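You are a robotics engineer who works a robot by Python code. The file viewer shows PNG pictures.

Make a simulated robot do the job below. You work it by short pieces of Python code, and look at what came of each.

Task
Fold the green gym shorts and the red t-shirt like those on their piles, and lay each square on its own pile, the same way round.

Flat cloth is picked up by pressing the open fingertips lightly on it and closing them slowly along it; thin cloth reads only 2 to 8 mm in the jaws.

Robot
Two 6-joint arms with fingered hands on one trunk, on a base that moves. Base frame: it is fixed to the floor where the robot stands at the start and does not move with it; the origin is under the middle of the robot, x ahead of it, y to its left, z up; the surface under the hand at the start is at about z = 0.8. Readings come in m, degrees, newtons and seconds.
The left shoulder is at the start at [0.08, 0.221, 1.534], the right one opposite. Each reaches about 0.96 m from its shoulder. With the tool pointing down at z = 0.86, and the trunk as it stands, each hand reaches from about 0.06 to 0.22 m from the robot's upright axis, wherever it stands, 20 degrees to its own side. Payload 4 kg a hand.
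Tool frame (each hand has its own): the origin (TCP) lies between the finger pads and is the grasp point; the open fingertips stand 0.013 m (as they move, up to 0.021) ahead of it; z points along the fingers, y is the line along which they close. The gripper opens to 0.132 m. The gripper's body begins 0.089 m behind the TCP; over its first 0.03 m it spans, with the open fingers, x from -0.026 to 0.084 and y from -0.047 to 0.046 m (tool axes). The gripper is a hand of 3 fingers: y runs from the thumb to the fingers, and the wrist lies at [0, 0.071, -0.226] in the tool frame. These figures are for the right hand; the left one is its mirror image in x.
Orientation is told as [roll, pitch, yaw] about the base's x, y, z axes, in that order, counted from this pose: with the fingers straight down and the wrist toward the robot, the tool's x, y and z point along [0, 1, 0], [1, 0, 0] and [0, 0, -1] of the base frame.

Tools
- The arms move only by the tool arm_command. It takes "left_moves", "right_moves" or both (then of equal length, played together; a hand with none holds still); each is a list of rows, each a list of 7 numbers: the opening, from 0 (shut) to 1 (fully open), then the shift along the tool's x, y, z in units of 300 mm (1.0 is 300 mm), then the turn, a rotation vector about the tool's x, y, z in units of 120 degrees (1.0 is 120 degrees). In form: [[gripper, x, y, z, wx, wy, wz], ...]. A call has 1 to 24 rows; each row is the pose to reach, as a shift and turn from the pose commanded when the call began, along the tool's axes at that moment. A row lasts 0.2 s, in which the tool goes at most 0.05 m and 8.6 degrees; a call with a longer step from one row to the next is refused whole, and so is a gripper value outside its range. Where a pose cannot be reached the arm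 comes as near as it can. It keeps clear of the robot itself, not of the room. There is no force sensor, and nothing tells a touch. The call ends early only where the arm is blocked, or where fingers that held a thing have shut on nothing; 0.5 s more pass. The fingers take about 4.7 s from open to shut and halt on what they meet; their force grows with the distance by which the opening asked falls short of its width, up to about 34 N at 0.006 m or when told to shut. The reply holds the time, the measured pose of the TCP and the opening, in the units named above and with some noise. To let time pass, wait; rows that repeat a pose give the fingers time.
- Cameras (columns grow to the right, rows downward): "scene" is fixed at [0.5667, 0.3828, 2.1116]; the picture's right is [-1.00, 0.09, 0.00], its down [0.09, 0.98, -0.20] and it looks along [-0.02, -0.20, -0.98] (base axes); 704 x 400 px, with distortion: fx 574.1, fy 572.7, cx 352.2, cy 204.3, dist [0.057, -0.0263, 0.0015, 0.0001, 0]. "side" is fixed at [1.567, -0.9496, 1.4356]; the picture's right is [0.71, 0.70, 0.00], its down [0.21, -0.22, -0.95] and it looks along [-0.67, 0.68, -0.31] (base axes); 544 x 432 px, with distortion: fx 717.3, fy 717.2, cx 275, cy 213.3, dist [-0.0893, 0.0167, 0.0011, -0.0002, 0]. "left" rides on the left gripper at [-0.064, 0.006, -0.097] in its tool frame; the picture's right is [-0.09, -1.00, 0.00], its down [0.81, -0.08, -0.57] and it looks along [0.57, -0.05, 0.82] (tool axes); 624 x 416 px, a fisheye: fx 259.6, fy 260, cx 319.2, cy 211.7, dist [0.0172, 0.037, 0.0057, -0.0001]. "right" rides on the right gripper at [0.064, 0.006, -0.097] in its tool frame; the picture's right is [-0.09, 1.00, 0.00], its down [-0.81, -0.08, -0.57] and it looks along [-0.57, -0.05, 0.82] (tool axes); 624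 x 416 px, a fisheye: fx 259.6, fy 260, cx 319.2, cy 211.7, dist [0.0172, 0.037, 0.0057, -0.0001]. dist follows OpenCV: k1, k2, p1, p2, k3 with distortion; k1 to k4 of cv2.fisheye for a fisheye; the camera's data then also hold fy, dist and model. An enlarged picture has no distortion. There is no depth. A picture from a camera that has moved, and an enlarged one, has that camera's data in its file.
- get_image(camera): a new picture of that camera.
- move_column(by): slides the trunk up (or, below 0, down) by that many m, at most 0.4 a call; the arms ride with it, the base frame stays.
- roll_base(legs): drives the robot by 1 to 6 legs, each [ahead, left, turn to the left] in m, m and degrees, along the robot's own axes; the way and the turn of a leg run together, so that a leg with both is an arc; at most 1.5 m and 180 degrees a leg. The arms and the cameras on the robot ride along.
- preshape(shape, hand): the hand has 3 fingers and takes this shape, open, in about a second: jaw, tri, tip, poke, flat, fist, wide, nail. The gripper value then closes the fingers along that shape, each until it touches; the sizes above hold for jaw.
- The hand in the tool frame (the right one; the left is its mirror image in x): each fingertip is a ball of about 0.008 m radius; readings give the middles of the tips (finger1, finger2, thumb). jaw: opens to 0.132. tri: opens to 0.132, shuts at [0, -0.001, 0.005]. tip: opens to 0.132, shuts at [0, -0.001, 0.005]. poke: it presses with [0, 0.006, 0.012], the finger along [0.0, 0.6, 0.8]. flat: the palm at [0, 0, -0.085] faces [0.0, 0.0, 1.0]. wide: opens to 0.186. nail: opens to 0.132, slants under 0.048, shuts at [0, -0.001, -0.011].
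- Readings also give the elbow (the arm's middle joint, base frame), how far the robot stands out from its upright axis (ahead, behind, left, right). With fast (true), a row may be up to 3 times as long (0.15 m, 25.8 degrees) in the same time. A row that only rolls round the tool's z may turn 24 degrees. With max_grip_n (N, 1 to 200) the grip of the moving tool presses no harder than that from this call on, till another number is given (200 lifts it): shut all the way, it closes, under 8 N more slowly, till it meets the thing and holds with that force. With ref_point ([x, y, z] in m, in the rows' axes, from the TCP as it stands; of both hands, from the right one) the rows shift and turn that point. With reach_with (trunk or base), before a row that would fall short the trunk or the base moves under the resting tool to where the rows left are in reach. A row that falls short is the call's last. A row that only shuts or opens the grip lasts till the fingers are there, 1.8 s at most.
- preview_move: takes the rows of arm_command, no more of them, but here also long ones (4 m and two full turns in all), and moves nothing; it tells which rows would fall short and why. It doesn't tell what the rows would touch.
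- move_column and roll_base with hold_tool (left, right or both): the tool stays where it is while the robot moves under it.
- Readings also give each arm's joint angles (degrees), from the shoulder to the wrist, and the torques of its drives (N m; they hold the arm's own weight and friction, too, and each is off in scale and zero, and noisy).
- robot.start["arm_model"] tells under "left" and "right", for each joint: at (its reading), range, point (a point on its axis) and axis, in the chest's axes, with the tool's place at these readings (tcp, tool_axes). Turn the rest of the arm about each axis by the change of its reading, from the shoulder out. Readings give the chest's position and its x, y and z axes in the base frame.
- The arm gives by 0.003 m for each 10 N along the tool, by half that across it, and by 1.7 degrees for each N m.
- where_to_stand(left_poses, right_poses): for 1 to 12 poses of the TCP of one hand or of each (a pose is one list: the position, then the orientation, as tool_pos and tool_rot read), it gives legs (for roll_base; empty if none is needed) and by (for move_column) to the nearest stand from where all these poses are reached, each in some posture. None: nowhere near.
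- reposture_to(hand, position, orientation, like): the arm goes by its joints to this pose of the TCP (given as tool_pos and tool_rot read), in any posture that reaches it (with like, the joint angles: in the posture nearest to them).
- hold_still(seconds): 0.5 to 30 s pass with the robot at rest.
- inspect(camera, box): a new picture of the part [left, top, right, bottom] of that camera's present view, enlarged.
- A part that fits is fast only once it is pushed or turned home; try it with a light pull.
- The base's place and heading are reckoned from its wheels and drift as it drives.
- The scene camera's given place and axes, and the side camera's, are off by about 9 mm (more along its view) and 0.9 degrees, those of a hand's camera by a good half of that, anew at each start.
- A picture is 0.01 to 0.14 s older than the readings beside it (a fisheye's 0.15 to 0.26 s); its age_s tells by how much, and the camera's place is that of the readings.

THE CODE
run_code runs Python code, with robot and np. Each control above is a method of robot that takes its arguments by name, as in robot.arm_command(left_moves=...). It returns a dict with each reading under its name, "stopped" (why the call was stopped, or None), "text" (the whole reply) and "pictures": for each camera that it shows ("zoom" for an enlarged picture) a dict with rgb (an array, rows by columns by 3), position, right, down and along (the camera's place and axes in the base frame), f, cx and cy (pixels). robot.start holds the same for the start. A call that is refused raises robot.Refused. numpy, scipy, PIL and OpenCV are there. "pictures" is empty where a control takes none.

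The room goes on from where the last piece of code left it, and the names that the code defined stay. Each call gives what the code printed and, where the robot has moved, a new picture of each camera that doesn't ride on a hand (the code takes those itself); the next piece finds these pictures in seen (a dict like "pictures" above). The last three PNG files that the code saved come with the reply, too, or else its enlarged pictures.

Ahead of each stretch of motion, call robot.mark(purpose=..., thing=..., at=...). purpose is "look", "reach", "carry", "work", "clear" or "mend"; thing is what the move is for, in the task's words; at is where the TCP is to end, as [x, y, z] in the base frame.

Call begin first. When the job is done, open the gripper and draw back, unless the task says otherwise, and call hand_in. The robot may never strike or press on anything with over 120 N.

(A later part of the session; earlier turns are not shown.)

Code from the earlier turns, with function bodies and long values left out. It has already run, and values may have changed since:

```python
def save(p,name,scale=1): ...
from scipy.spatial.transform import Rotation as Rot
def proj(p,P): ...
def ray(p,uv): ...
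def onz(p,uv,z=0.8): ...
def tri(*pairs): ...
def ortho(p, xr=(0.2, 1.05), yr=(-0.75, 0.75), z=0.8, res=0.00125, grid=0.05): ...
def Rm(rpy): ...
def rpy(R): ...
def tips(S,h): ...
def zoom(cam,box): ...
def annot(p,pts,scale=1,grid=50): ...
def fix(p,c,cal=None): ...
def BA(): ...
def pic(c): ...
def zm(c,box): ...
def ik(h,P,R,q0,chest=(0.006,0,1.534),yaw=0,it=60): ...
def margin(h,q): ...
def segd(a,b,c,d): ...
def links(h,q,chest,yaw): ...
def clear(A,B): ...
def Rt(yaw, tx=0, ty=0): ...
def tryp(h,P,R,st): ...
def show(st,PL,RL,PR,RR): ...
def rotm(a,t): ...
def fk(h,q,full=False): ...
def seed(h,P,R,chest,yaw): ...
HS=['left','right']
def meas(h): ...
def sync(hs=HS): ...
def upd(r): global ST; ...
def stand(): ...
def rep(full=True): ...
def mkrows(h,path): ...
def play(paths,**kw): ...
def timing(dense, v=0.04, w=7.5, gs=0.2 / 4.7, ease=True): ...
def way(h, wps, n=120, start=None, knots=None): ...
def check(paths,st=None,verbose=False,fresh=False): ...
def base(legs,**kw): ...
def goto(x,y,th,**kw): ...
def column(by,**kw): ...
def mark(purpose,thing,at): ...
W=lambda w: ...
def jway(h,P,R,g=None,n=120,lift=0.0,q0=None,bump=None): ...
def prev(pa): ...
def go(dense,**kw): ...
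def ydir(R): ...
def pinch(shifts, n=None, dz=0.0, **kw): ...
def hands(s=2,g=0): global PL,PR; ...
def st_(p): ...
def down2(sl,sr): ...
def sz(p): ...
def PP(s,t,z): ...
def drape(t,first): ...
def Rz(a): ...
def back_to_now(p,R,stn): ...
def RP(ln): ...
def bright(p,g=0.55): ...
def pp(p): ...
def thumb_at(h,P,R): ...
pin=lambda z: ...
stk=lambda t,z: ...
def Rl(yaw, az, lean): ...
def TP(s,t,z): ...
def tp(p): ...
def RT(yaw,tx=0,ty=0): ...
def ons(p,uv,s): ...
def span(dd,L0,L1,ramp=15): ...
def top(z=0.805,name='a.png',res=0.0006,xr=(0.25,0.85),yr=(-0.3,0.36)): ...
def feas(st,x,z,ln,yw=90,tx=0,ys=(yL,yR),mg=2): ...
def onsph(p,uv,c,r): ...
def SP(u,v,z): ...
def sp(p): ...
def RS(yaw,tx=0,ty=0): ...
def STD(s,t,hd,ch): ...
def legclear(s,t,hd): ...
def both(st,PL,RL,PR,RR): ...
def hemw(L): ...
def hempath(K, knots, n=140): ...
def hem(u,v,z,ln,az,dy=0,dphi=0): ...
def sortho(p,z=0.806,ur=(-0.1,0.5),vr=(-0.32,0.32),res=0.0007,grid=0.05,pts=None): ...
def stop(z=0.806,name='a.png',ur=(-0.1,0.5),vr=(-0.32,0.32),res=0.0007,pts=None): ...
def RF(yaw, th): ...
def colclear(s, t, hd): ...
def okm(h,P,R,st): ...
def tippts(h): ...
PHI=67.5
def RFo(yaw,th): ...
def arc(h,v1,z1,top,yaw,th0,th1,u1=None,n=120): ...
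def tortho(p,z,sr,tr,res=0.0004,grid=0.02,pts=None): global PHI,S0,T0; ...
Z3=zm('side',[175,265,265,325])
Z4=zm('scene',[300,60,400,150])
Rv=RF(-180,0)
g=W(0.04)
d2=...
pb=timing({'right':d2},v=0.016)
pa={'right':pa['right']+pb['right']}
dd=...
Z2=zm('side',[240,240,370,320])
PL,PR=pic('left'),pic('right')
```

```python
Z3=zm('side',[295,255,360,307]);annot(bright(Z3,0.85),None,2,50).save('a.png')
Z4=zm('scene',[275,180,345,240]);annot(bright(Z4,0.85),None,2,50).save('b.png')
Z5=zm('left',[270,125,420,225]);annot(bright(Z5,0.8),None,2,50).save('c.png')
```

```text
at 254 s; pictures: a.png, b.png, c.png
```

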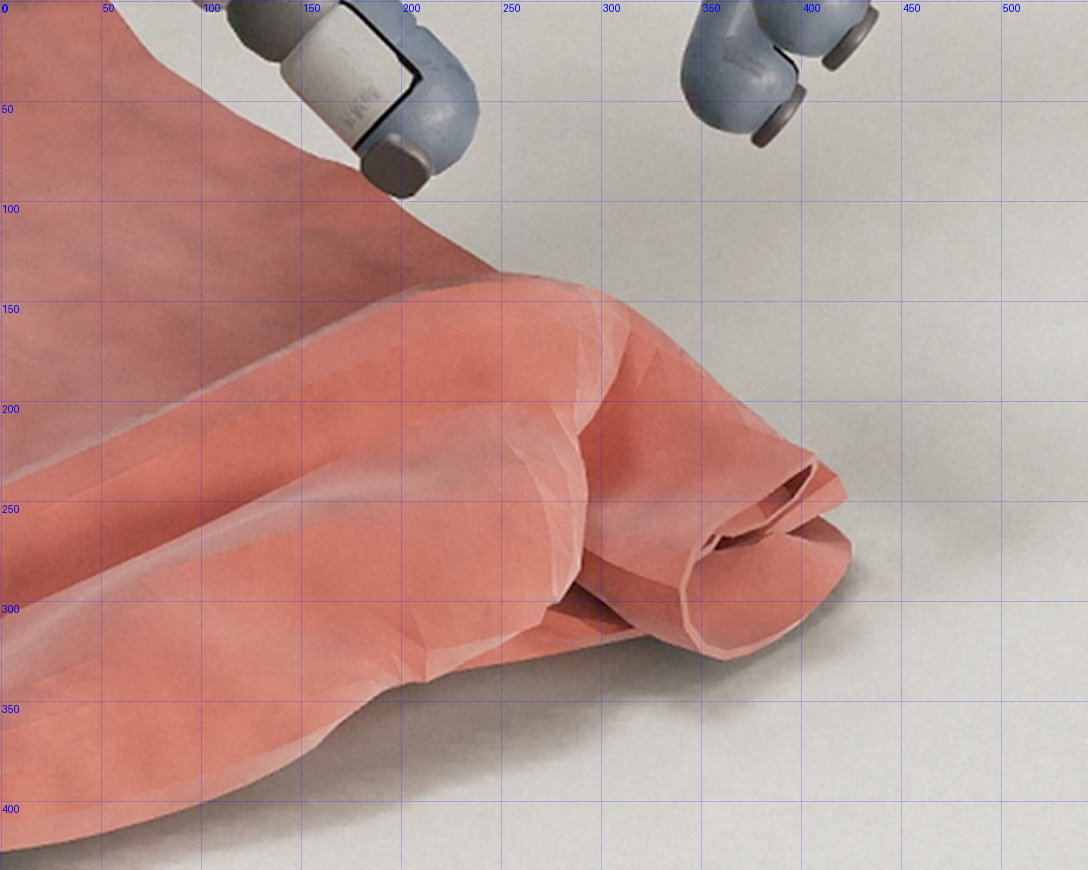

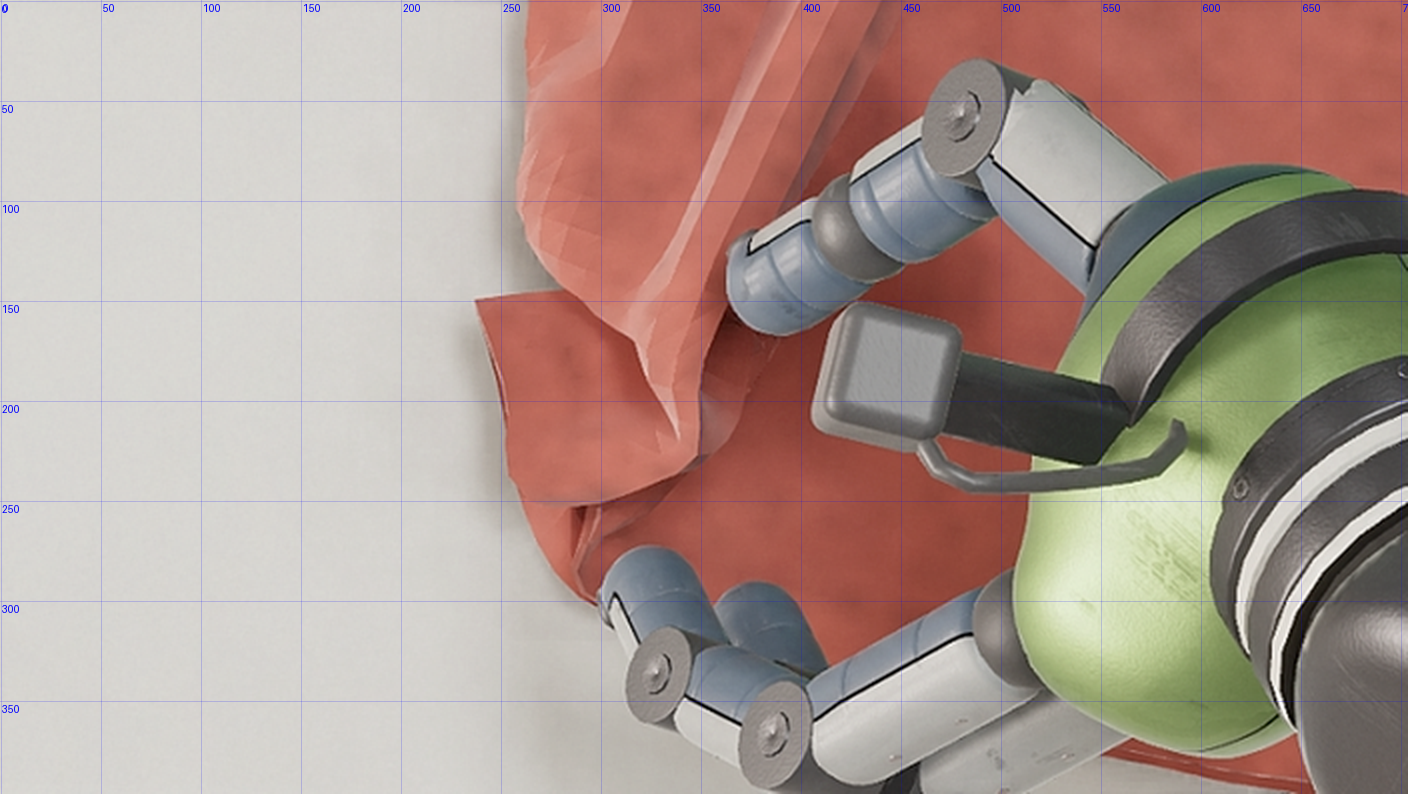

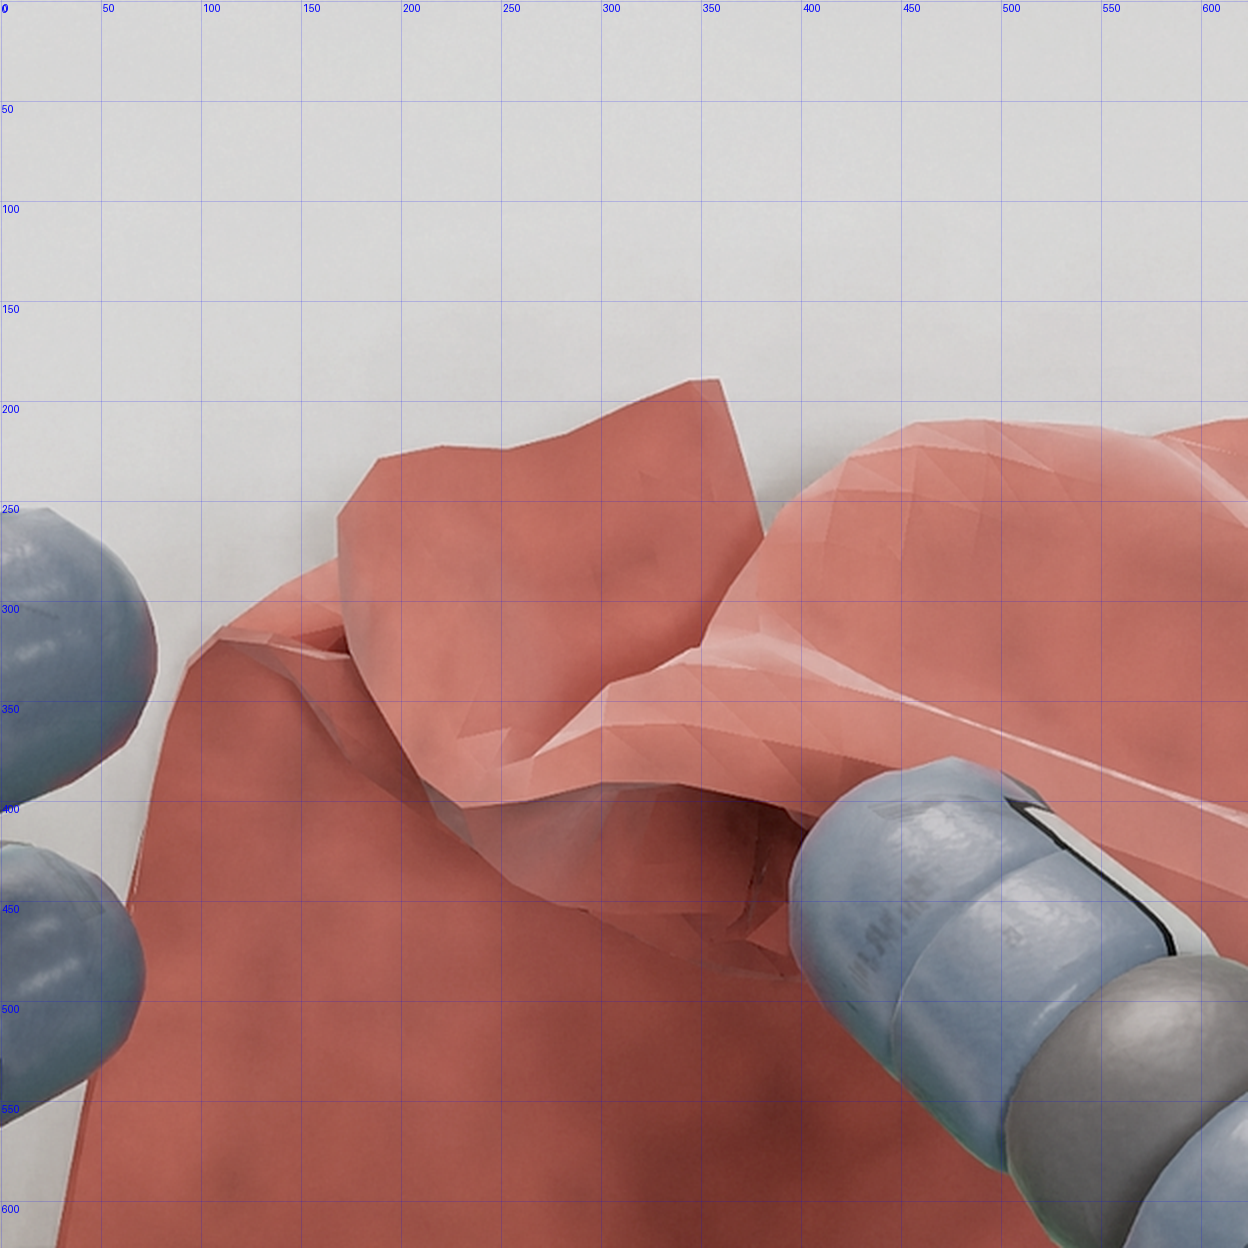

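```python
def spread(h,th,yaw,w,dz,thz):
    # thumb tip over th=(u,v) with its underside at thz; fingers w away along yaw, their undersides dz higher
    D=w+0.017;tilt=np.degrees(np.arcsin((dz+0.001)/D));R=Rl(6.5+PHI+yaw,6.5+PHI+yaw,tilt)
    return SP(th[0],th[1],thz+0.008)-R@np.array([0,-(w/2+0.009),0.004]),R,W(w)
th=(0.333,-0.072)
a0=spread('left',th,14,0.025,0.005,0.8045)
mark('mend','red t-shirt',spread('left',th,14,0.1,0.004,0.8045)[0])
d1=way('left',[(a0[0]+[0,0,0.05],a0[1],a0[2]),a0],knots=[0,2,3])
d2=way('left',[spread('left',th,14,w,dz,0.8045) for w,dz in ((0.045,0.005),(0.065,0.004),(0.085,0.0035),(0.1,0.003))],start=d1[-1])
e=d2[-1];d3=way('left',[(e[0]+[0,0,0.045],e[1],e[2])],start=e)
pa={'left':timing({'left':d1},v=0.022,w=7.5)['left']+timing({'left':d2},v=0.02,ease=False)['left']+timing({'left':d3},v=0.025,ease=False)['left']};check(pa)
if prev(pa): print(play(pa))
rep()
Z2=zm('side',[240,240,370,320]);annot(bright(Z2,0.9),None,2,0).save('c.png');Z=stop(z=0.812,ur=(-0.05,0.47),vr=(-0.2,0.22),res=0.0006)
PL,PR=pic('left'),pic('right');annot(PL,None,2,0).save('b.png')
```

```text
rows 27 clear 0.172 min elbow/wrist z 1.037 {'left': 'err 0.0001 margin 30 jump 13 minz 0.819'}
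True
left [0.6775 0.16   0.8635] [0.1, -1.9, 88.1] open 0.0998 err mm [ 0.7  0.5 -0. ] 0.2deg q [  8   8  85  38 -86 100]
right [ 0.4359 -0.0715  0.8687] [-0.2, 0.0, -106.0] open 0.0384 err mm [0.3 1.6 0.7] 0.2deg q [-12 -10 105  40 -89  99]
t 260.9 base [0.1009, 0.1422, -20.6] chest [0.1063, 0.1415, 1.4793]
at 261 s; pictures: scene, side, c.png, a.png, b.png
```

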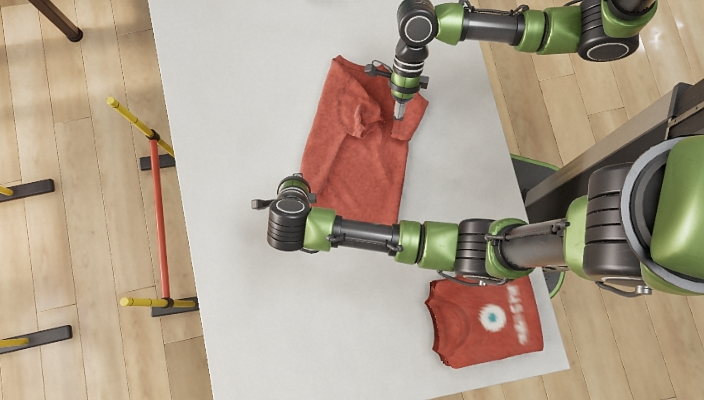

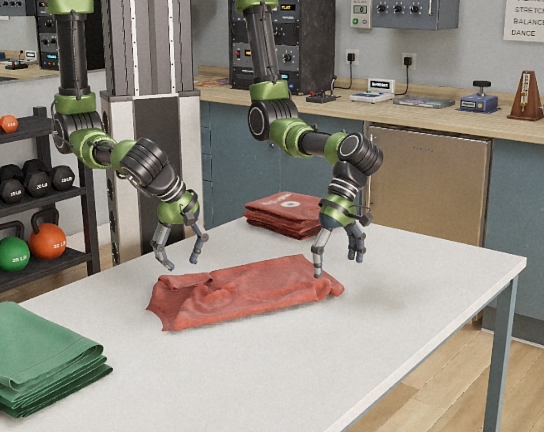

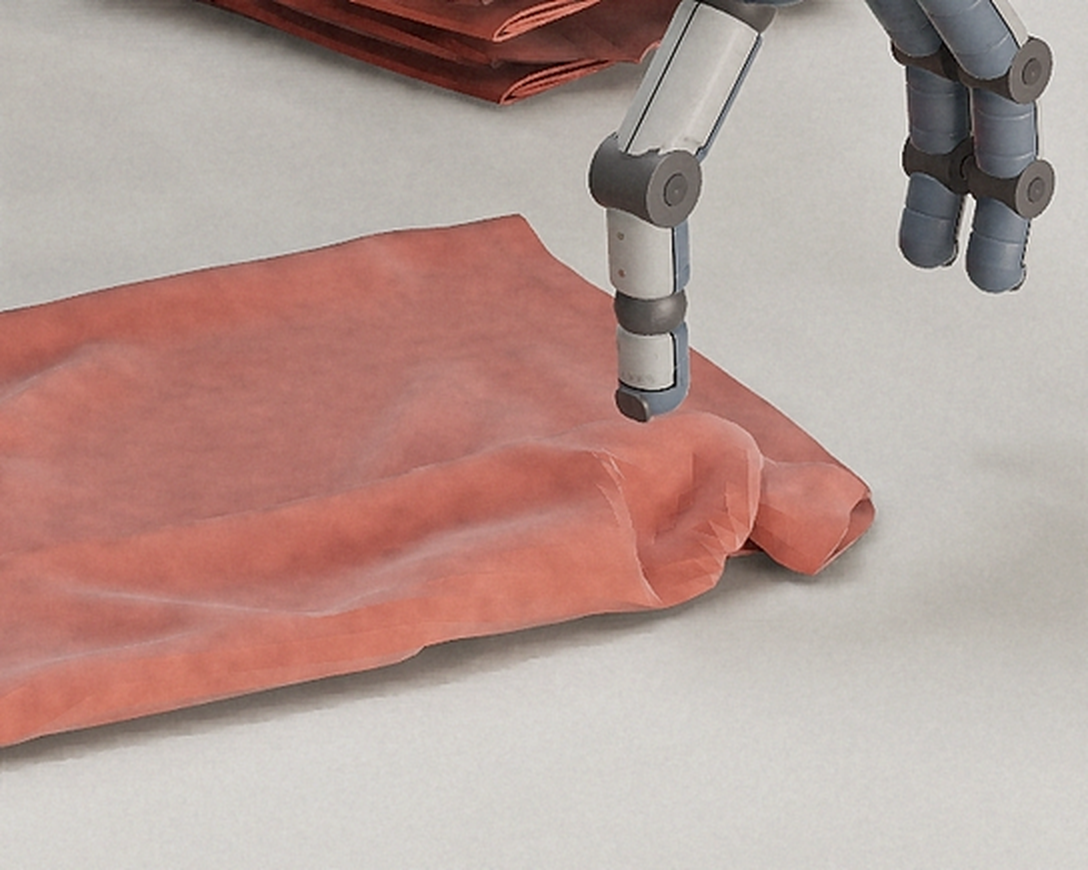

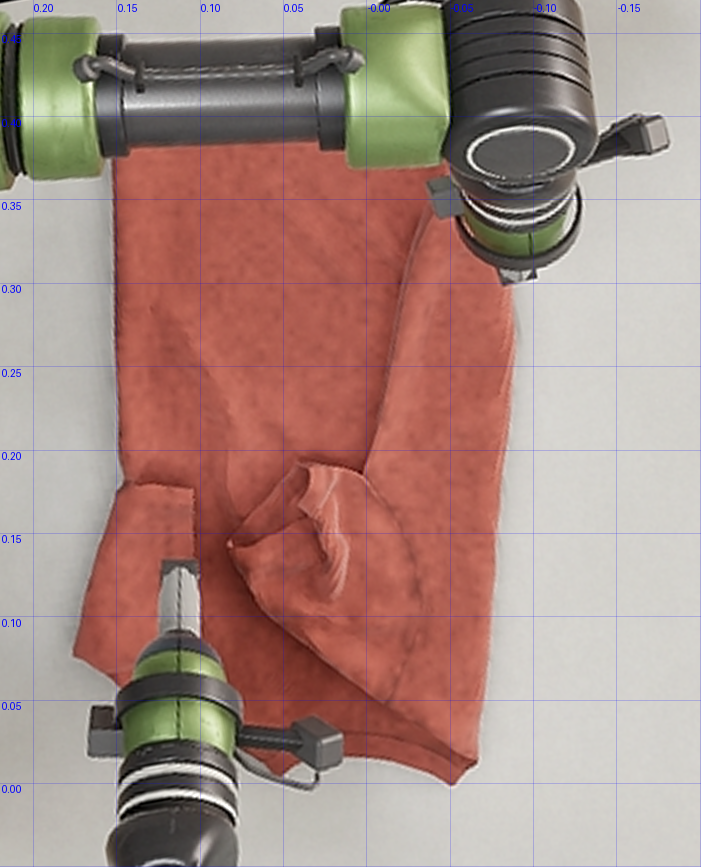

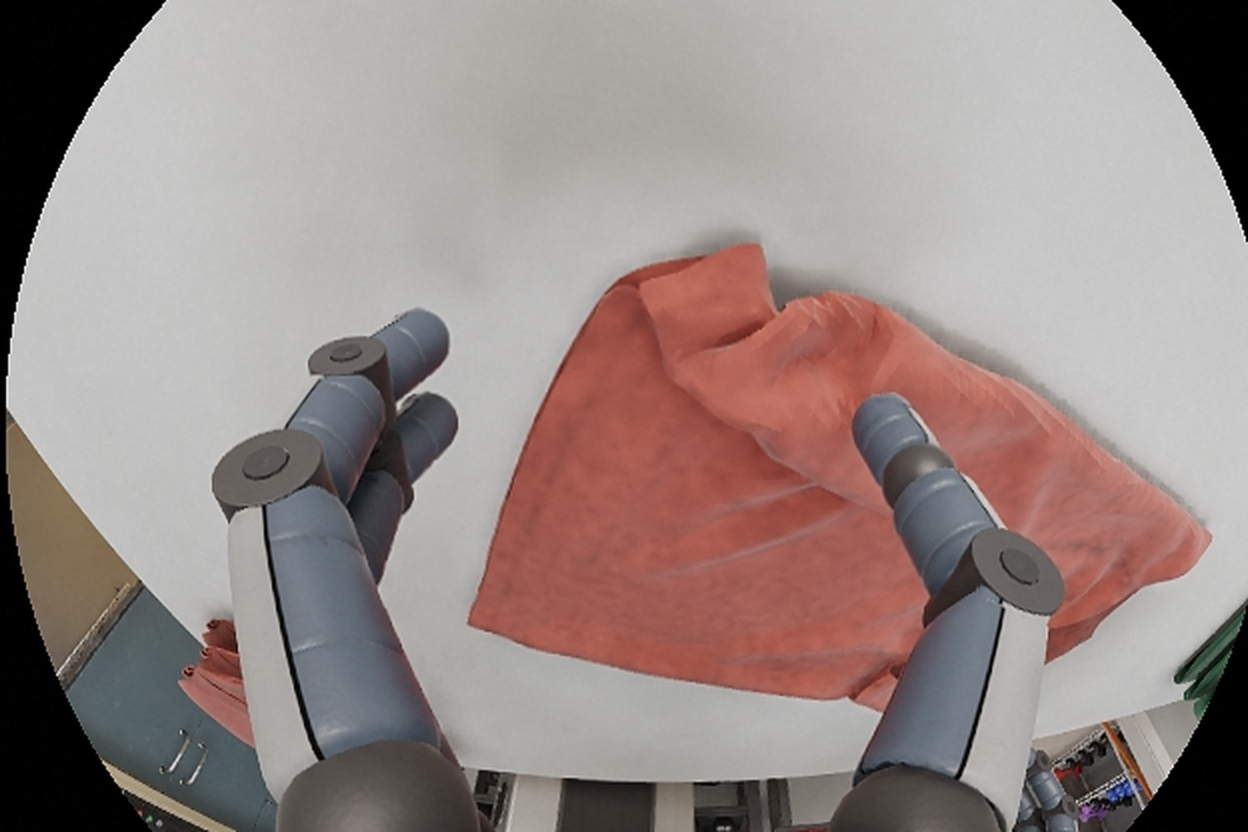

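```python
sortho(bright(PL,0.8),0.815,ur=(0.26,0.47),vr=(-0.14,0.06),res=0.0003,grid=0.02).save('a.png')
for a,b in [((408,287),(381,122)),((432,243),(320,142)),((378,228),(345,180)),((300,225),(415,205))]:
    X,e=tri((Z2,a),(PL,b));print(sp(X),e)
```

```text
[ 0.372 -0.092  0.804] [0.0019, 0.0019]
[ 0.403 -0.069  0.812] [0.0017, 0.0017]
[ 0.381 -0.053  0.819] [0.0013, 0.0013]
[ 0.333 -0.056  0.83 ] [0.0015, 0.0015]
at 261 s; pictures: a.png
```

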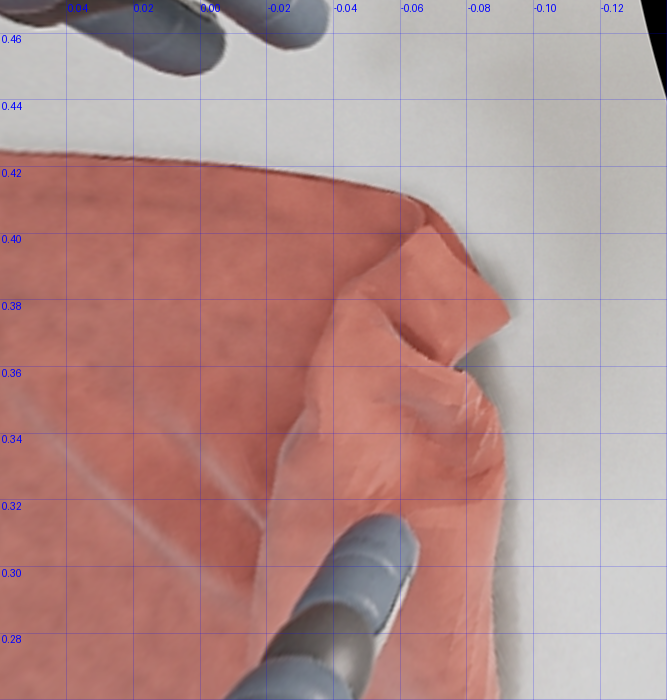

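```python
def spread2(T,F,dz=0.0,thz=0.8045,side=1,h='left'):
    d=np.array(F)-T;Dp=np.linalg.norm(d);D=np.sqrt(Dp**2-0.012**2);yaw=np.degrees(np.arctan2(d[1],d[0])-side*np.arcsin(0.012/Dp))
    return spread(h,T,yaw,D-0.017,dz,thz)
T=np.array([0.305,-0.064]);a0=spread2(T,(0.379,-0.080))
Fs=[(0.395,-0.084),(0.412,-0.084),(0.426,-0.08)]
mark('mend','red t-shirt',spread2(T,Fs[-1])[0])
d1=way('left',[(a0[0]+[0,0,0.035],a0[1],a0[2]),a0],knots=[0,3,4])
d2=way('left',[spread2(T,F) for F in Fs],start=d1[-1])
e=d2[-1];d3=way('left',[(e[0]+[0,0,0.04],e[1],e[2])],start=e)
pa={'left':timing({'left':d1},v=0.02,w=7.5)['left']+timing({'left':d2},v=0.02,ease=False)['left']+timing({'left':d3},v=0.025,ease=False)['left']};check(pa)
if prev(pa): print(play(pa))
rep()
Z2=zm('side',[240,240,370,320]);annot(bright(Z2,0.9),None,2,0).save('c.png')
PL=pic('left');annot(PL,None,2,0).save('b.png');sortho(bright(PL,0.8),0.815,ur=(0.26,0.47),vr=(-0.14,0.06),res=0.0003,grid=0.02).save('a.png')
```

```text
rows 22 clear 0.193 min elbow/wrist z 1.043 {'left': 'err 0.0001 margin 17 jump 5 minz 0.817'}
True
left [0.6895 0.1299 0.857 ] [-0.1, -0.6, 60.7] open 0.1056 err mm [ 0.3  0.5 -0. ] 0.2deg q [  5  16  72  38 -98  78]
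right [ 0.4357 -0.0715  0.8688] [-0.2, 0.0, -106.0] open 0.0384 err mm [0.1 1.6 0.8] 0.2deg q [-12 -10 105  40 -89  99]
t 265.7 base [0.1009, 0.1422, -20.6] chest [0.1062, 0.1413, 1.4793]
at 266 s; pictures: scene, side, c.png, b.png, a.png
```

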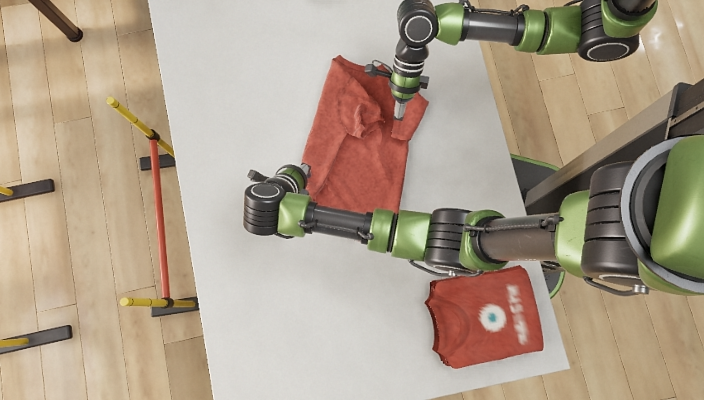

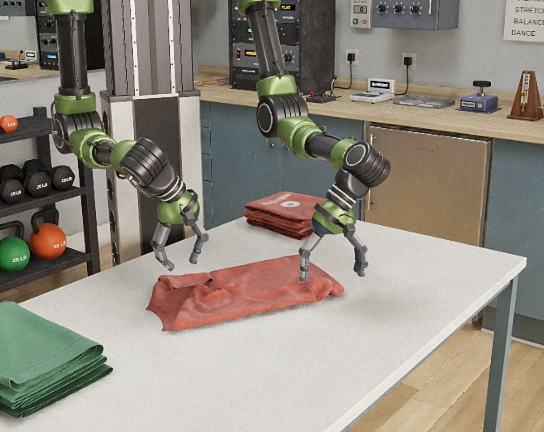

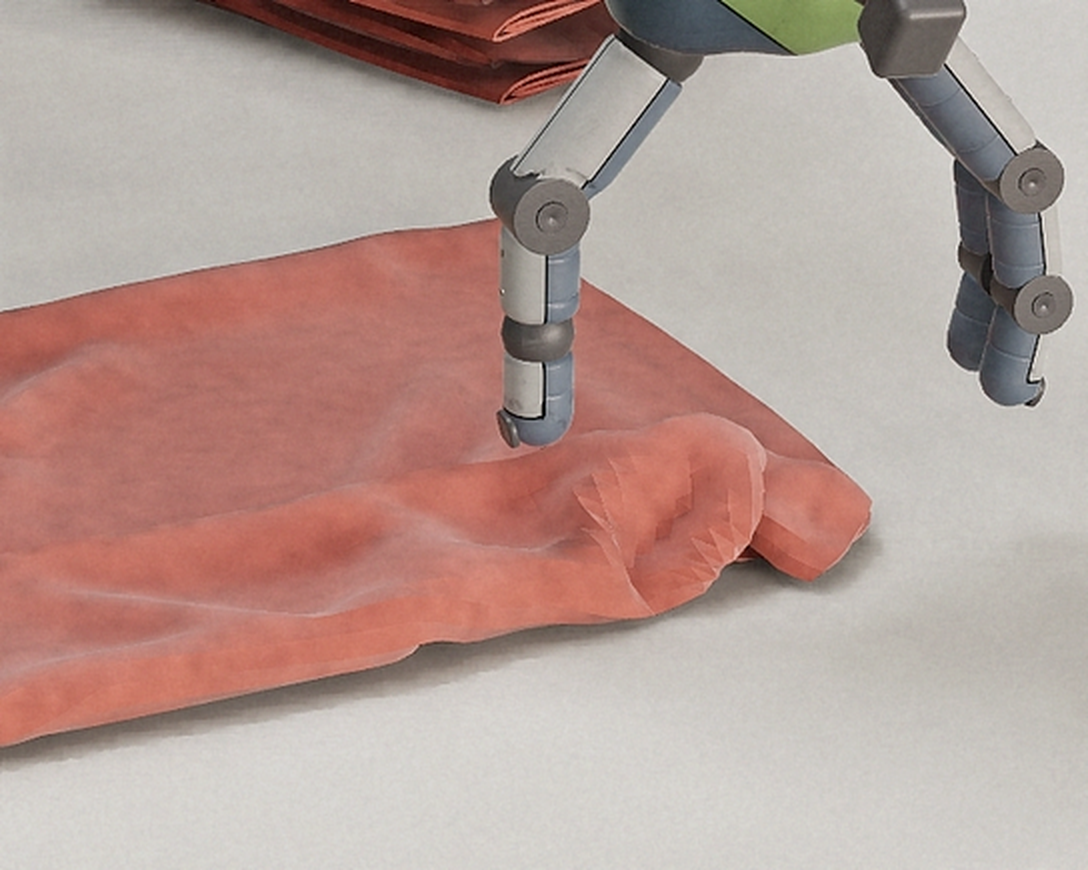

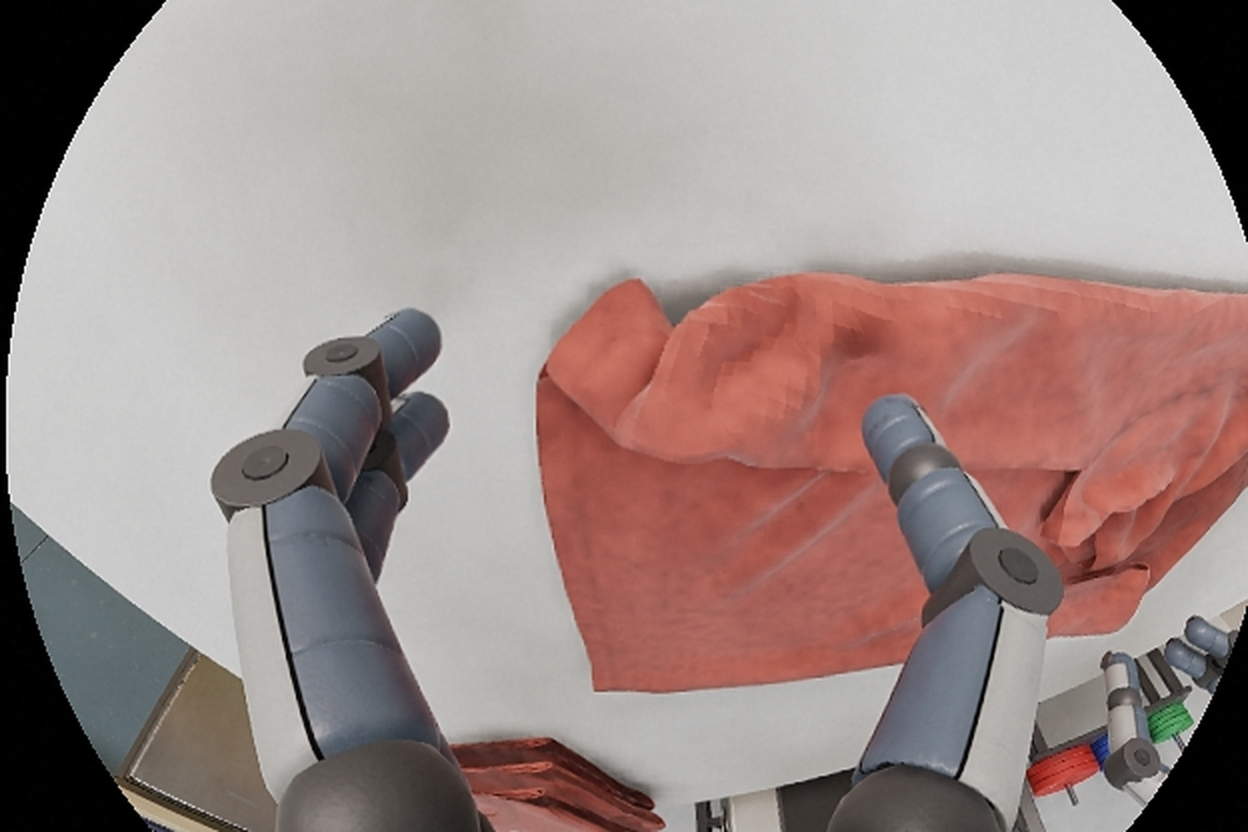

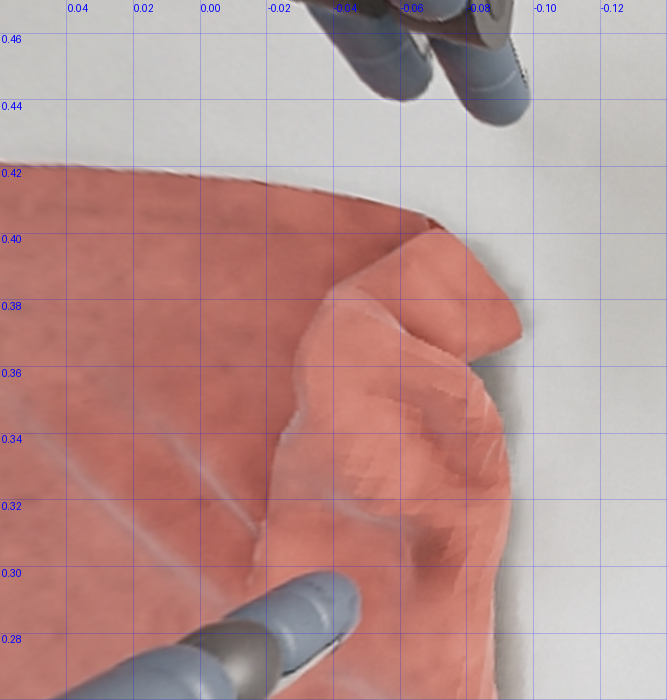

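```python
st=stand()
for ch in (1.479,1.53):
  s_=(st[0],st[1],st[2],ch);print('chest',ch)
  for h,u,v,z,yaws in (('left',0.385,0.055,0.835,(0,15,30)),('right',0.112,0.04,0.845,(-180,-195,-210))):
    for yw in yaws:
        print(h,yw,'start',round(okm(h,SP(u,0.14,0.814),RF(yw,0),s_)[0]),[round(okm(h,SP(u,v,z),RF(yw,a),s_)[0]) for a in (0,20,30,40,50,60,70)])
PR=pic('right');sortho(bright(PR,0.8),0.812,ur=(0.0,0.24),vr=(0.0,0.22),res=0.0003,grid=0.02).save('a.png')
Z=stop(z=0.81,name='b.png',ur=(-0.05,0.47),vr=(-0.2,0.22),res=0.0006)
```

```text
chest 1.479
left 0 start 26 [23, 11, 7, 5, 9, -1, -1]
left 15 start 36 [32, 19, 14, 11, 11, -1, -1]
left 30 start 41 [43, 27, 21, 17, 16, 3, -1]
right -180 start 35 [30, 18, 15, 16, -1, -1, -1]
right -195 start 46 [39, 26, 22, 20, -1, -1, -1]
right -210 start 45 [49, 33, 28, 25, 14, -1, -1]
chest 1.53
left 0 start 32 [29, 18, 15, 14, -1, -1, -1]
left 15 start 42 [39, 26, 22, 21, -1, -1, -1]
left 30 start 45 [49, 34, 29, 26, 10, -1, -1]
right -180 start 42 [36, 26, 22, -1, -1, -1, -1]
right -195 start 52 [46, 33, 30, -1, -1, -1, -1]
right -210 start 51 [54, 41, 36, 19, -1, -1, -1]
at 266 s; pictures: a.png, b.png
```

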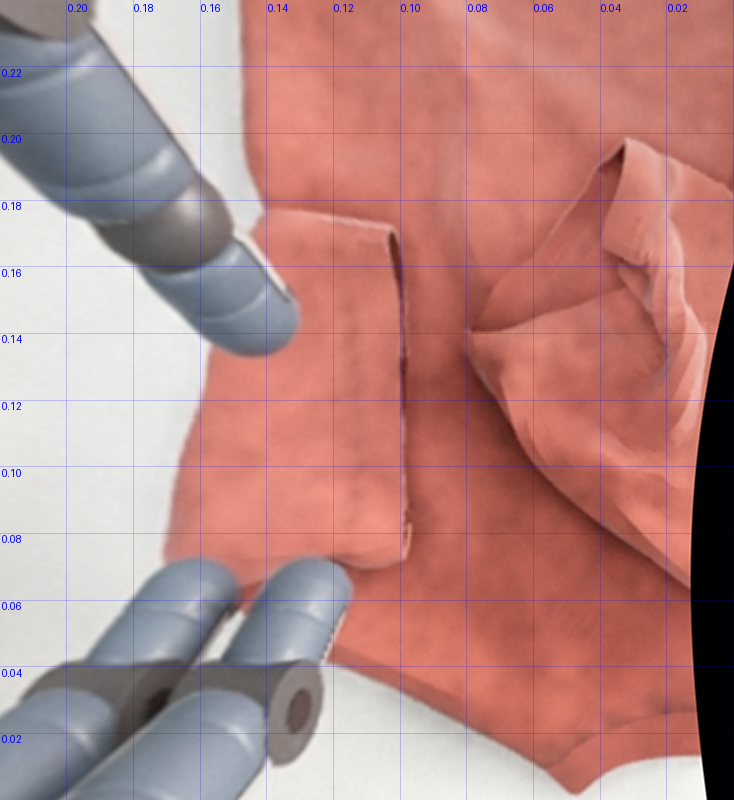

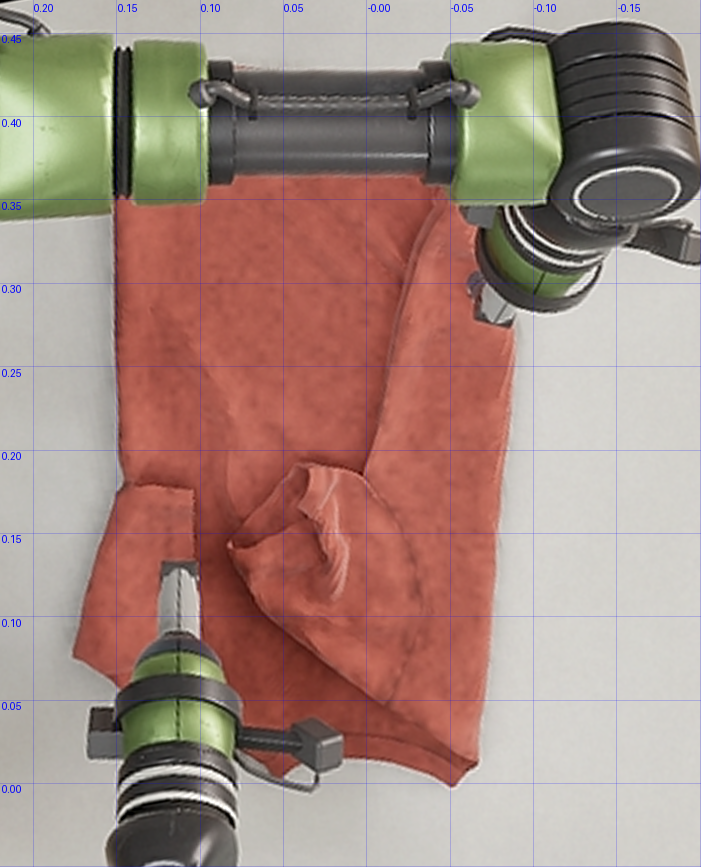

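```python
T=np.array([0.305,-0.064]);kw=dict(dz=-0.0005,thz=0.8013);a0=spread2(T,(0.377,-0.078),**kw)
Fs=[(0.395,-0.083),(0.412,-0.083),(0.424,-0.079)]
mark('mend','red t-shirt',spread2(T,Fs[-1],**kw)[0])
d1=way('left',[(a0[0]+[0,0,0.03],a0[1],a0[2]),a0],knots=[0,3,4])
d2=way('left',[spread2(T,F,**kw) for F in Fs],start=d1[-1])
e=d2[-1];d3=way('left',[(e[0]+[0,0,0.04],e[1],e[2])],start=e)
pa={'left':timing({'left':d1},v=0.015,w=7.5)['left']+[d1[-1]]+timing({'left':d2},v=0.02,ease=False)['left']+[e]+timing({'left':d3},v=0.025,ease=False)['left']};check(pa)
if prev(pa): print(play(pa))
rep()
Z2=zm('side',[240,240,370,320]);annot(bright(Z2,0.9),None,2,0).save('c.png')
PL=pic('left');annot(PL,None,2,0).save('b.png');sortho(bright(PL,0.8),0.812,ur=(0.26,0.47),vr=(-0.14,0.18),res=0.0004,grid=0.02).save('a.png')
```

```text
rows 26 clear 0.194 min elbow/wrist z 1.039 {'left': 'err 0.0001 margin 18 jump 5 minz 0.814'}
True
left [0.6893 0.129  0.8534] [0.1, 0.0, 61.0] open 0.1028 err mm [ 0.9  0.4 -0.2] 0.3deg q [  5  16  72  39 -97  78]
right [ 0.4359 -0.0715  0.8688] [-0.2, 0.0, -106.0] open 0.0384 err mm [0.3 1.6 0.8] 0.2deg q [-12 -10 105  40 -89  99]
t 272.1 base [0.1009, 0.1422, -20.6] chest [0.1065, 0.1413, 1.4793]
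at 272 s; pictures: scene, side, c.png, b.png, a.png
```

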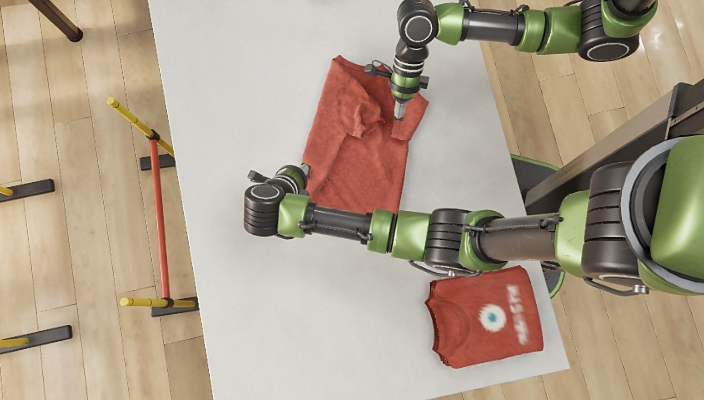

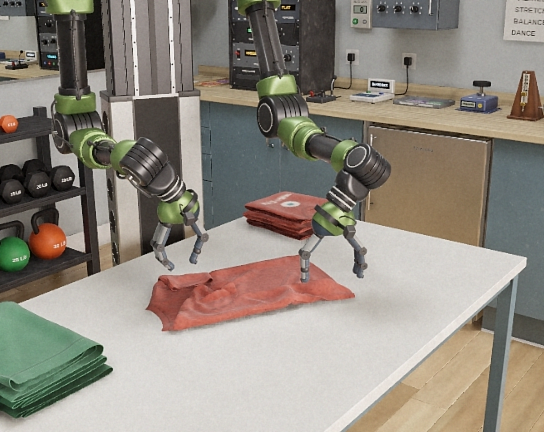

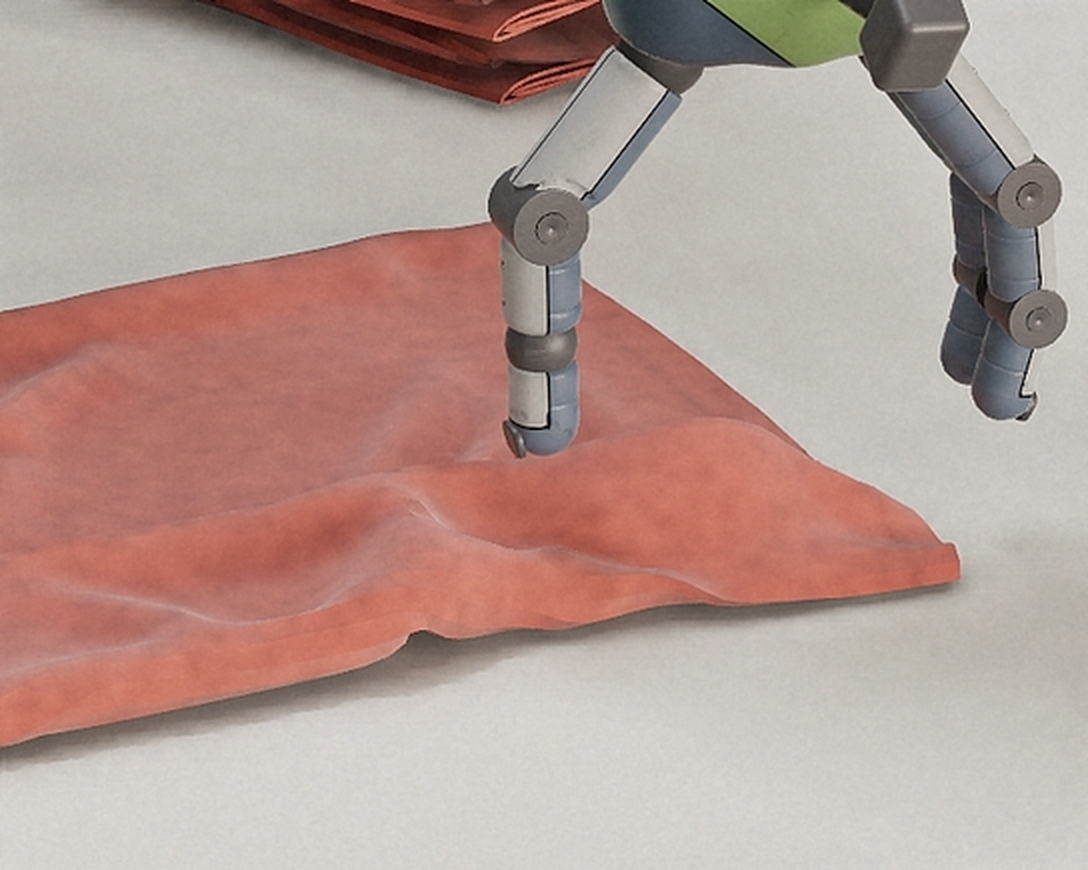

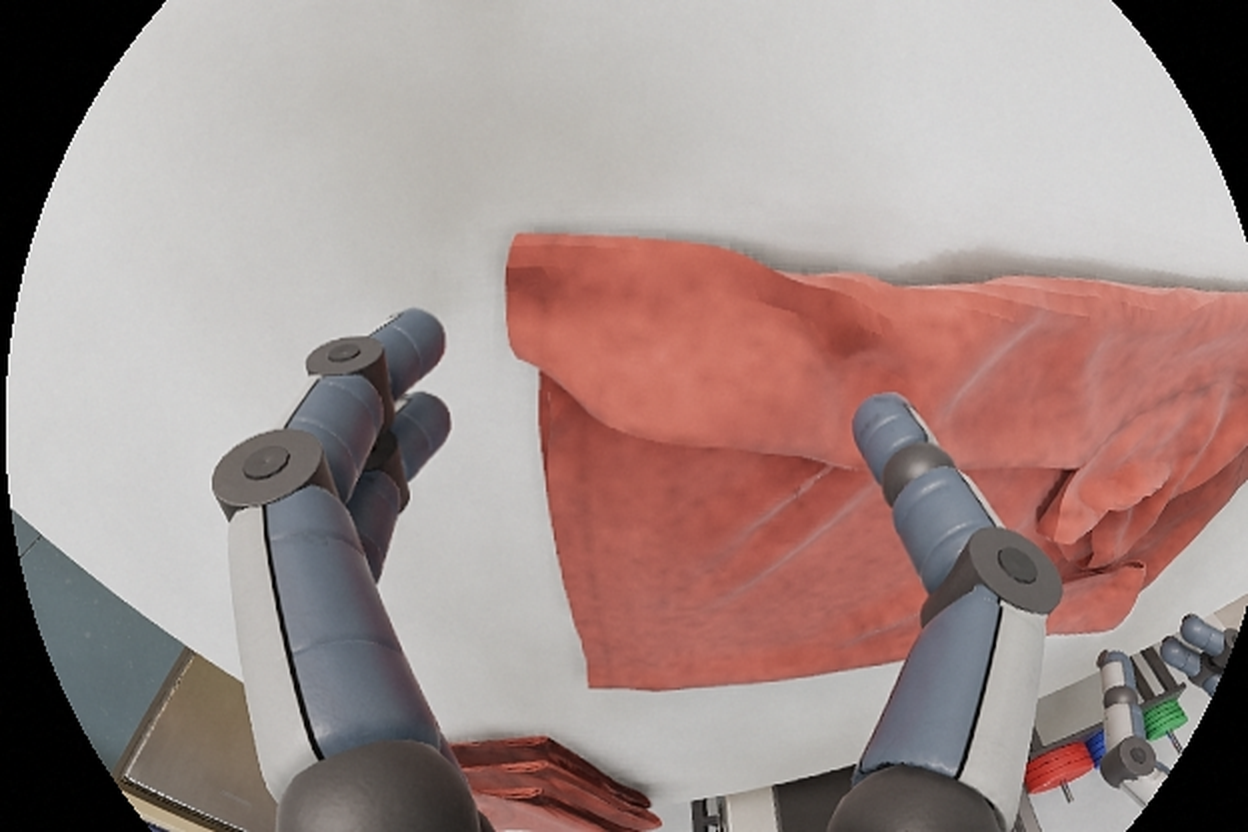

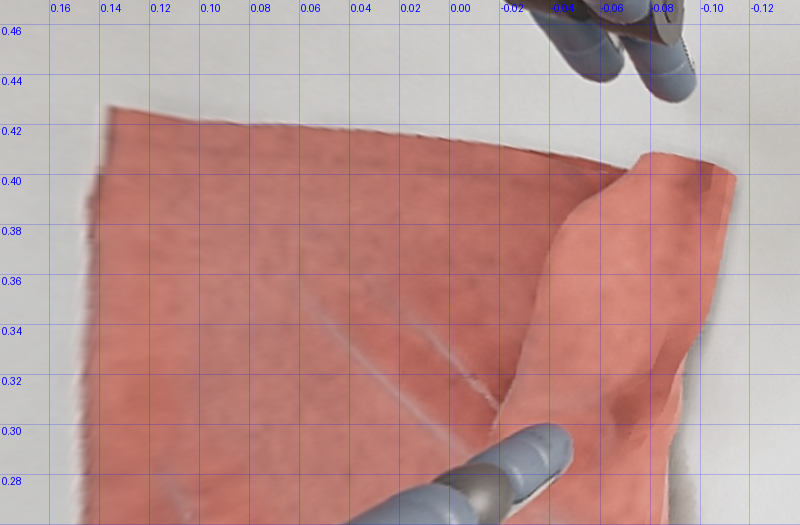

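```python
def spreadF(F,T,z=0.8013,dz=0.0):
    # fingers' middle over F, thumb over T
    d=np.array(F)-T;yaw=np.degrees(np.arctan2(d[1],d[0]));return spread('right',T,yaw,np.linalg.norm(d)-0.017,dz,z),yaw
for F in [(0.112,0.076),(0.10,0.076),(0.088,0.076)]:
    for T in [(0.122,0.113),(0.15,0.208)]:
        a,yw=spreadF(F,T);print(F,T,round(yw),round(a[2]*.132,3),[round(okm('right',a[0]+[0,0,dz],a[1],stand())[0]) for dz in (0,0.04)])
```

```text
(0.112, 0.076) (0.122, 0.113) -105 0.021 [-1, -1]
(0.112, 0.076) (0.15, 0.208) -106 0.12 [-1, -1]
(0.1, 0.076) (0.122, 0.113) -121 0.026 [2, -1]
(0.1, 0.076) (0.15, 0.208) -111 0.124 [-1, -1]
(0.088, 0.076) (0.122, 0.113) -133 0.033 [7, 1]
(0.088, 0.076) (0.15, 0.208) -115 0.129 [0, -1]
at 272 s; pictures: none, as the robot has not moved
```

```python
def two_tip(F,T,beta,z=0.8013,fx=None):
    # right hand: lower finger at F, thumb at T, both undersides at z; hand rolled by beta about the line through them
    Fw,Tw=SP(F[0],F[1],z+0.008),SP(T[0],T[1],z+0.008);Dp=np.linalg.norm(Fw-Tw);D=np.sqrt(Dp**2-0.012**2);w=D-0.017
    f=np.array([fx,w/2+0.008,0.005]);t=np.array([0,-(w/2+0.009),0.004])
    e1=(f-t)/np.linalg.norm(f-t);e3=np.array([0,0,1.])-e1*e1[2];e3/=np.linalg.norm(e3);A=np.c_[e1,np.cross(e3,e1),e3]
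    E1=(Fw-Tw)/Dp;E3=Rot.from_rotvec(np.radians(beta)*E1).apply([0,0,-1.]);B=np.c_[E1,np.cross(E3,E1),E3];R=B@A.T
    P=Tw-R@t;other=P+R@np.array([-fx,w/2+0.008,0.005])
    return (P,R,W(w)),sp(other),sp(R[:,2]+SP(0,0,0))
for beta in (-18,-10,10,18):
  for fx in (0.012,-0.012):
    o=[]
    for T in [(0.122,0.113),(0.15,0.208)]:
        a,oth,ax=two_tip((0.112,0.074),T,beta,fx=fx);o.append((oth,ax[:2],[round(okm('right',a[0]+[0,0,dz],a[1],stand())[0]) for dz in (0,0.04)]))
    if o[0][0][2]>0.8095: print(beta,fx,o)
```

```text
-18 0.012 [(array([0.093, 0.086, 0.816]), array([-0.305,  0.053]), [0, -1]), (array([0.091, 0.082, 0.817]), array([-0.299,  0.077]), [-1, -1])]
-10 0.012 [(array([0.092, 0.087, 0.813]), array([-0.174,  0.019]), [1, -1]), (array([0.09 , 0.082, 0.813]), array([-0.169,  0.04 ]), [-1, -1])]
10 -0.012 [(array([0.136, 0.075, 0.813]), array([ 0.162, -0.067]), [-1, -1]), (array([0.135, 0.07 , 0.813]), array([ 0.165, -0.054]), [-1, -1])]
18 -0.012 [(array([0.135, 0.075, 0.816]), array([ 0.293, -0.101]), [-1, -1]), (array([0.134, 0.07 , 0.817]), array([ 0.295, -0.091]), [1, -1])]
at 272 s; pictures: none, as the robot has not moved
```

```python
st=stand();s2=(st[0],st[1],st[2],st[3]+0.042)
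F=(0.098,0.076);Ts=[(0.122,0.114),(0.131,0.145),(0.14,0.178),(0.149,0.208)]
A=[spreadF(F,T,z=0.8016)[0] for T in Ts];m=[round(okm('right',a[0]+[0,0,dz],a[1],s2)[0]) for a in A for dz in (0,0.03)];print(m)
if min(m)>=1:
    mark('work','red t-shirt',A[-1][0]);column(0.042)
    d1={'right':way('right',[(A[0][0]+[0,0,0.03],A[0][1],A[0][2]),A[0]],knots=[0,3,4]),
        'left':way('left',[(SP(0.38,0.11,0.868),RF(0,0),W(0.06)),(SP(0.38,0.128,0.858),RF(0,0),W(0.052))],knots=[0,3,4])}
    l=d1['left'][-1]
    d2={'right':way('right',A[1:],start=d1['right'][-1]),'left':way('left',[(l[0],l[1],W(0.036))],start=l)}
    e=d2['right'][-1];l=d2['left'][-1]
    d3={'right':way('right',[(e[0]+[0,0,0.022],e[1],e[2]),(SP(0.14,0.175,0.865),RF(-150,0),W(0.10))],start=e,knots=[0,1,4]),'left':[l]*120}
    p1,p2,p3=timing(d1,v=0.03),timing(d2,v=0.02,ease=False),timing(d3,v=0.02)
    pa={h:p1[h]+p2[h]+[p2[h][-1]]+p3[h] for h in HS};check(pa)
    if prev(pa): print(play(pa))
    rep()
    PR=pic('right');annot(PR,None,2,0).save('b.png');Z=stop(z=0.81,ur=(-0.05,0.47),vr=(-0.16,0.28),res=0.0006)
    Z2=zm('side',[130,230,290,340]);annot(bright(Z2,0.9),None,2,0).save('c.png')
```

```text
[10, 5, 7, 2, 6, 1, 6, 1]
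rows 38 clear 0.135 min elbow/wrist z 1.040 {'left': 'err 0.0002 margin 18 jump 6 minz 0.858', 'right': 'err 0.0002 margin 3 jump 7 minz 0.814'}
True
left [0.4958 0.2017 0.8585] [-0.1, 0.0, 73.7] open 0.0352 err mm [0.3 0.7 0.5] 0.3deg q [ 10 -17 102  40 -89  83]
right [ 0.3839 -0.017   0.8655] [-0.2, -0.2, -75.8] open 0.1022 err mm [-0.2 -0.3  0.5] 0.3deg q [-22 -12  99  39 -96  78]
t 281.8 base [0.1009, 0.1422, -20.6] chest [0.1049, 0.1419, 1.5211]
at 282 s; pictures: scene, side, b.png, a.png, c.png
```

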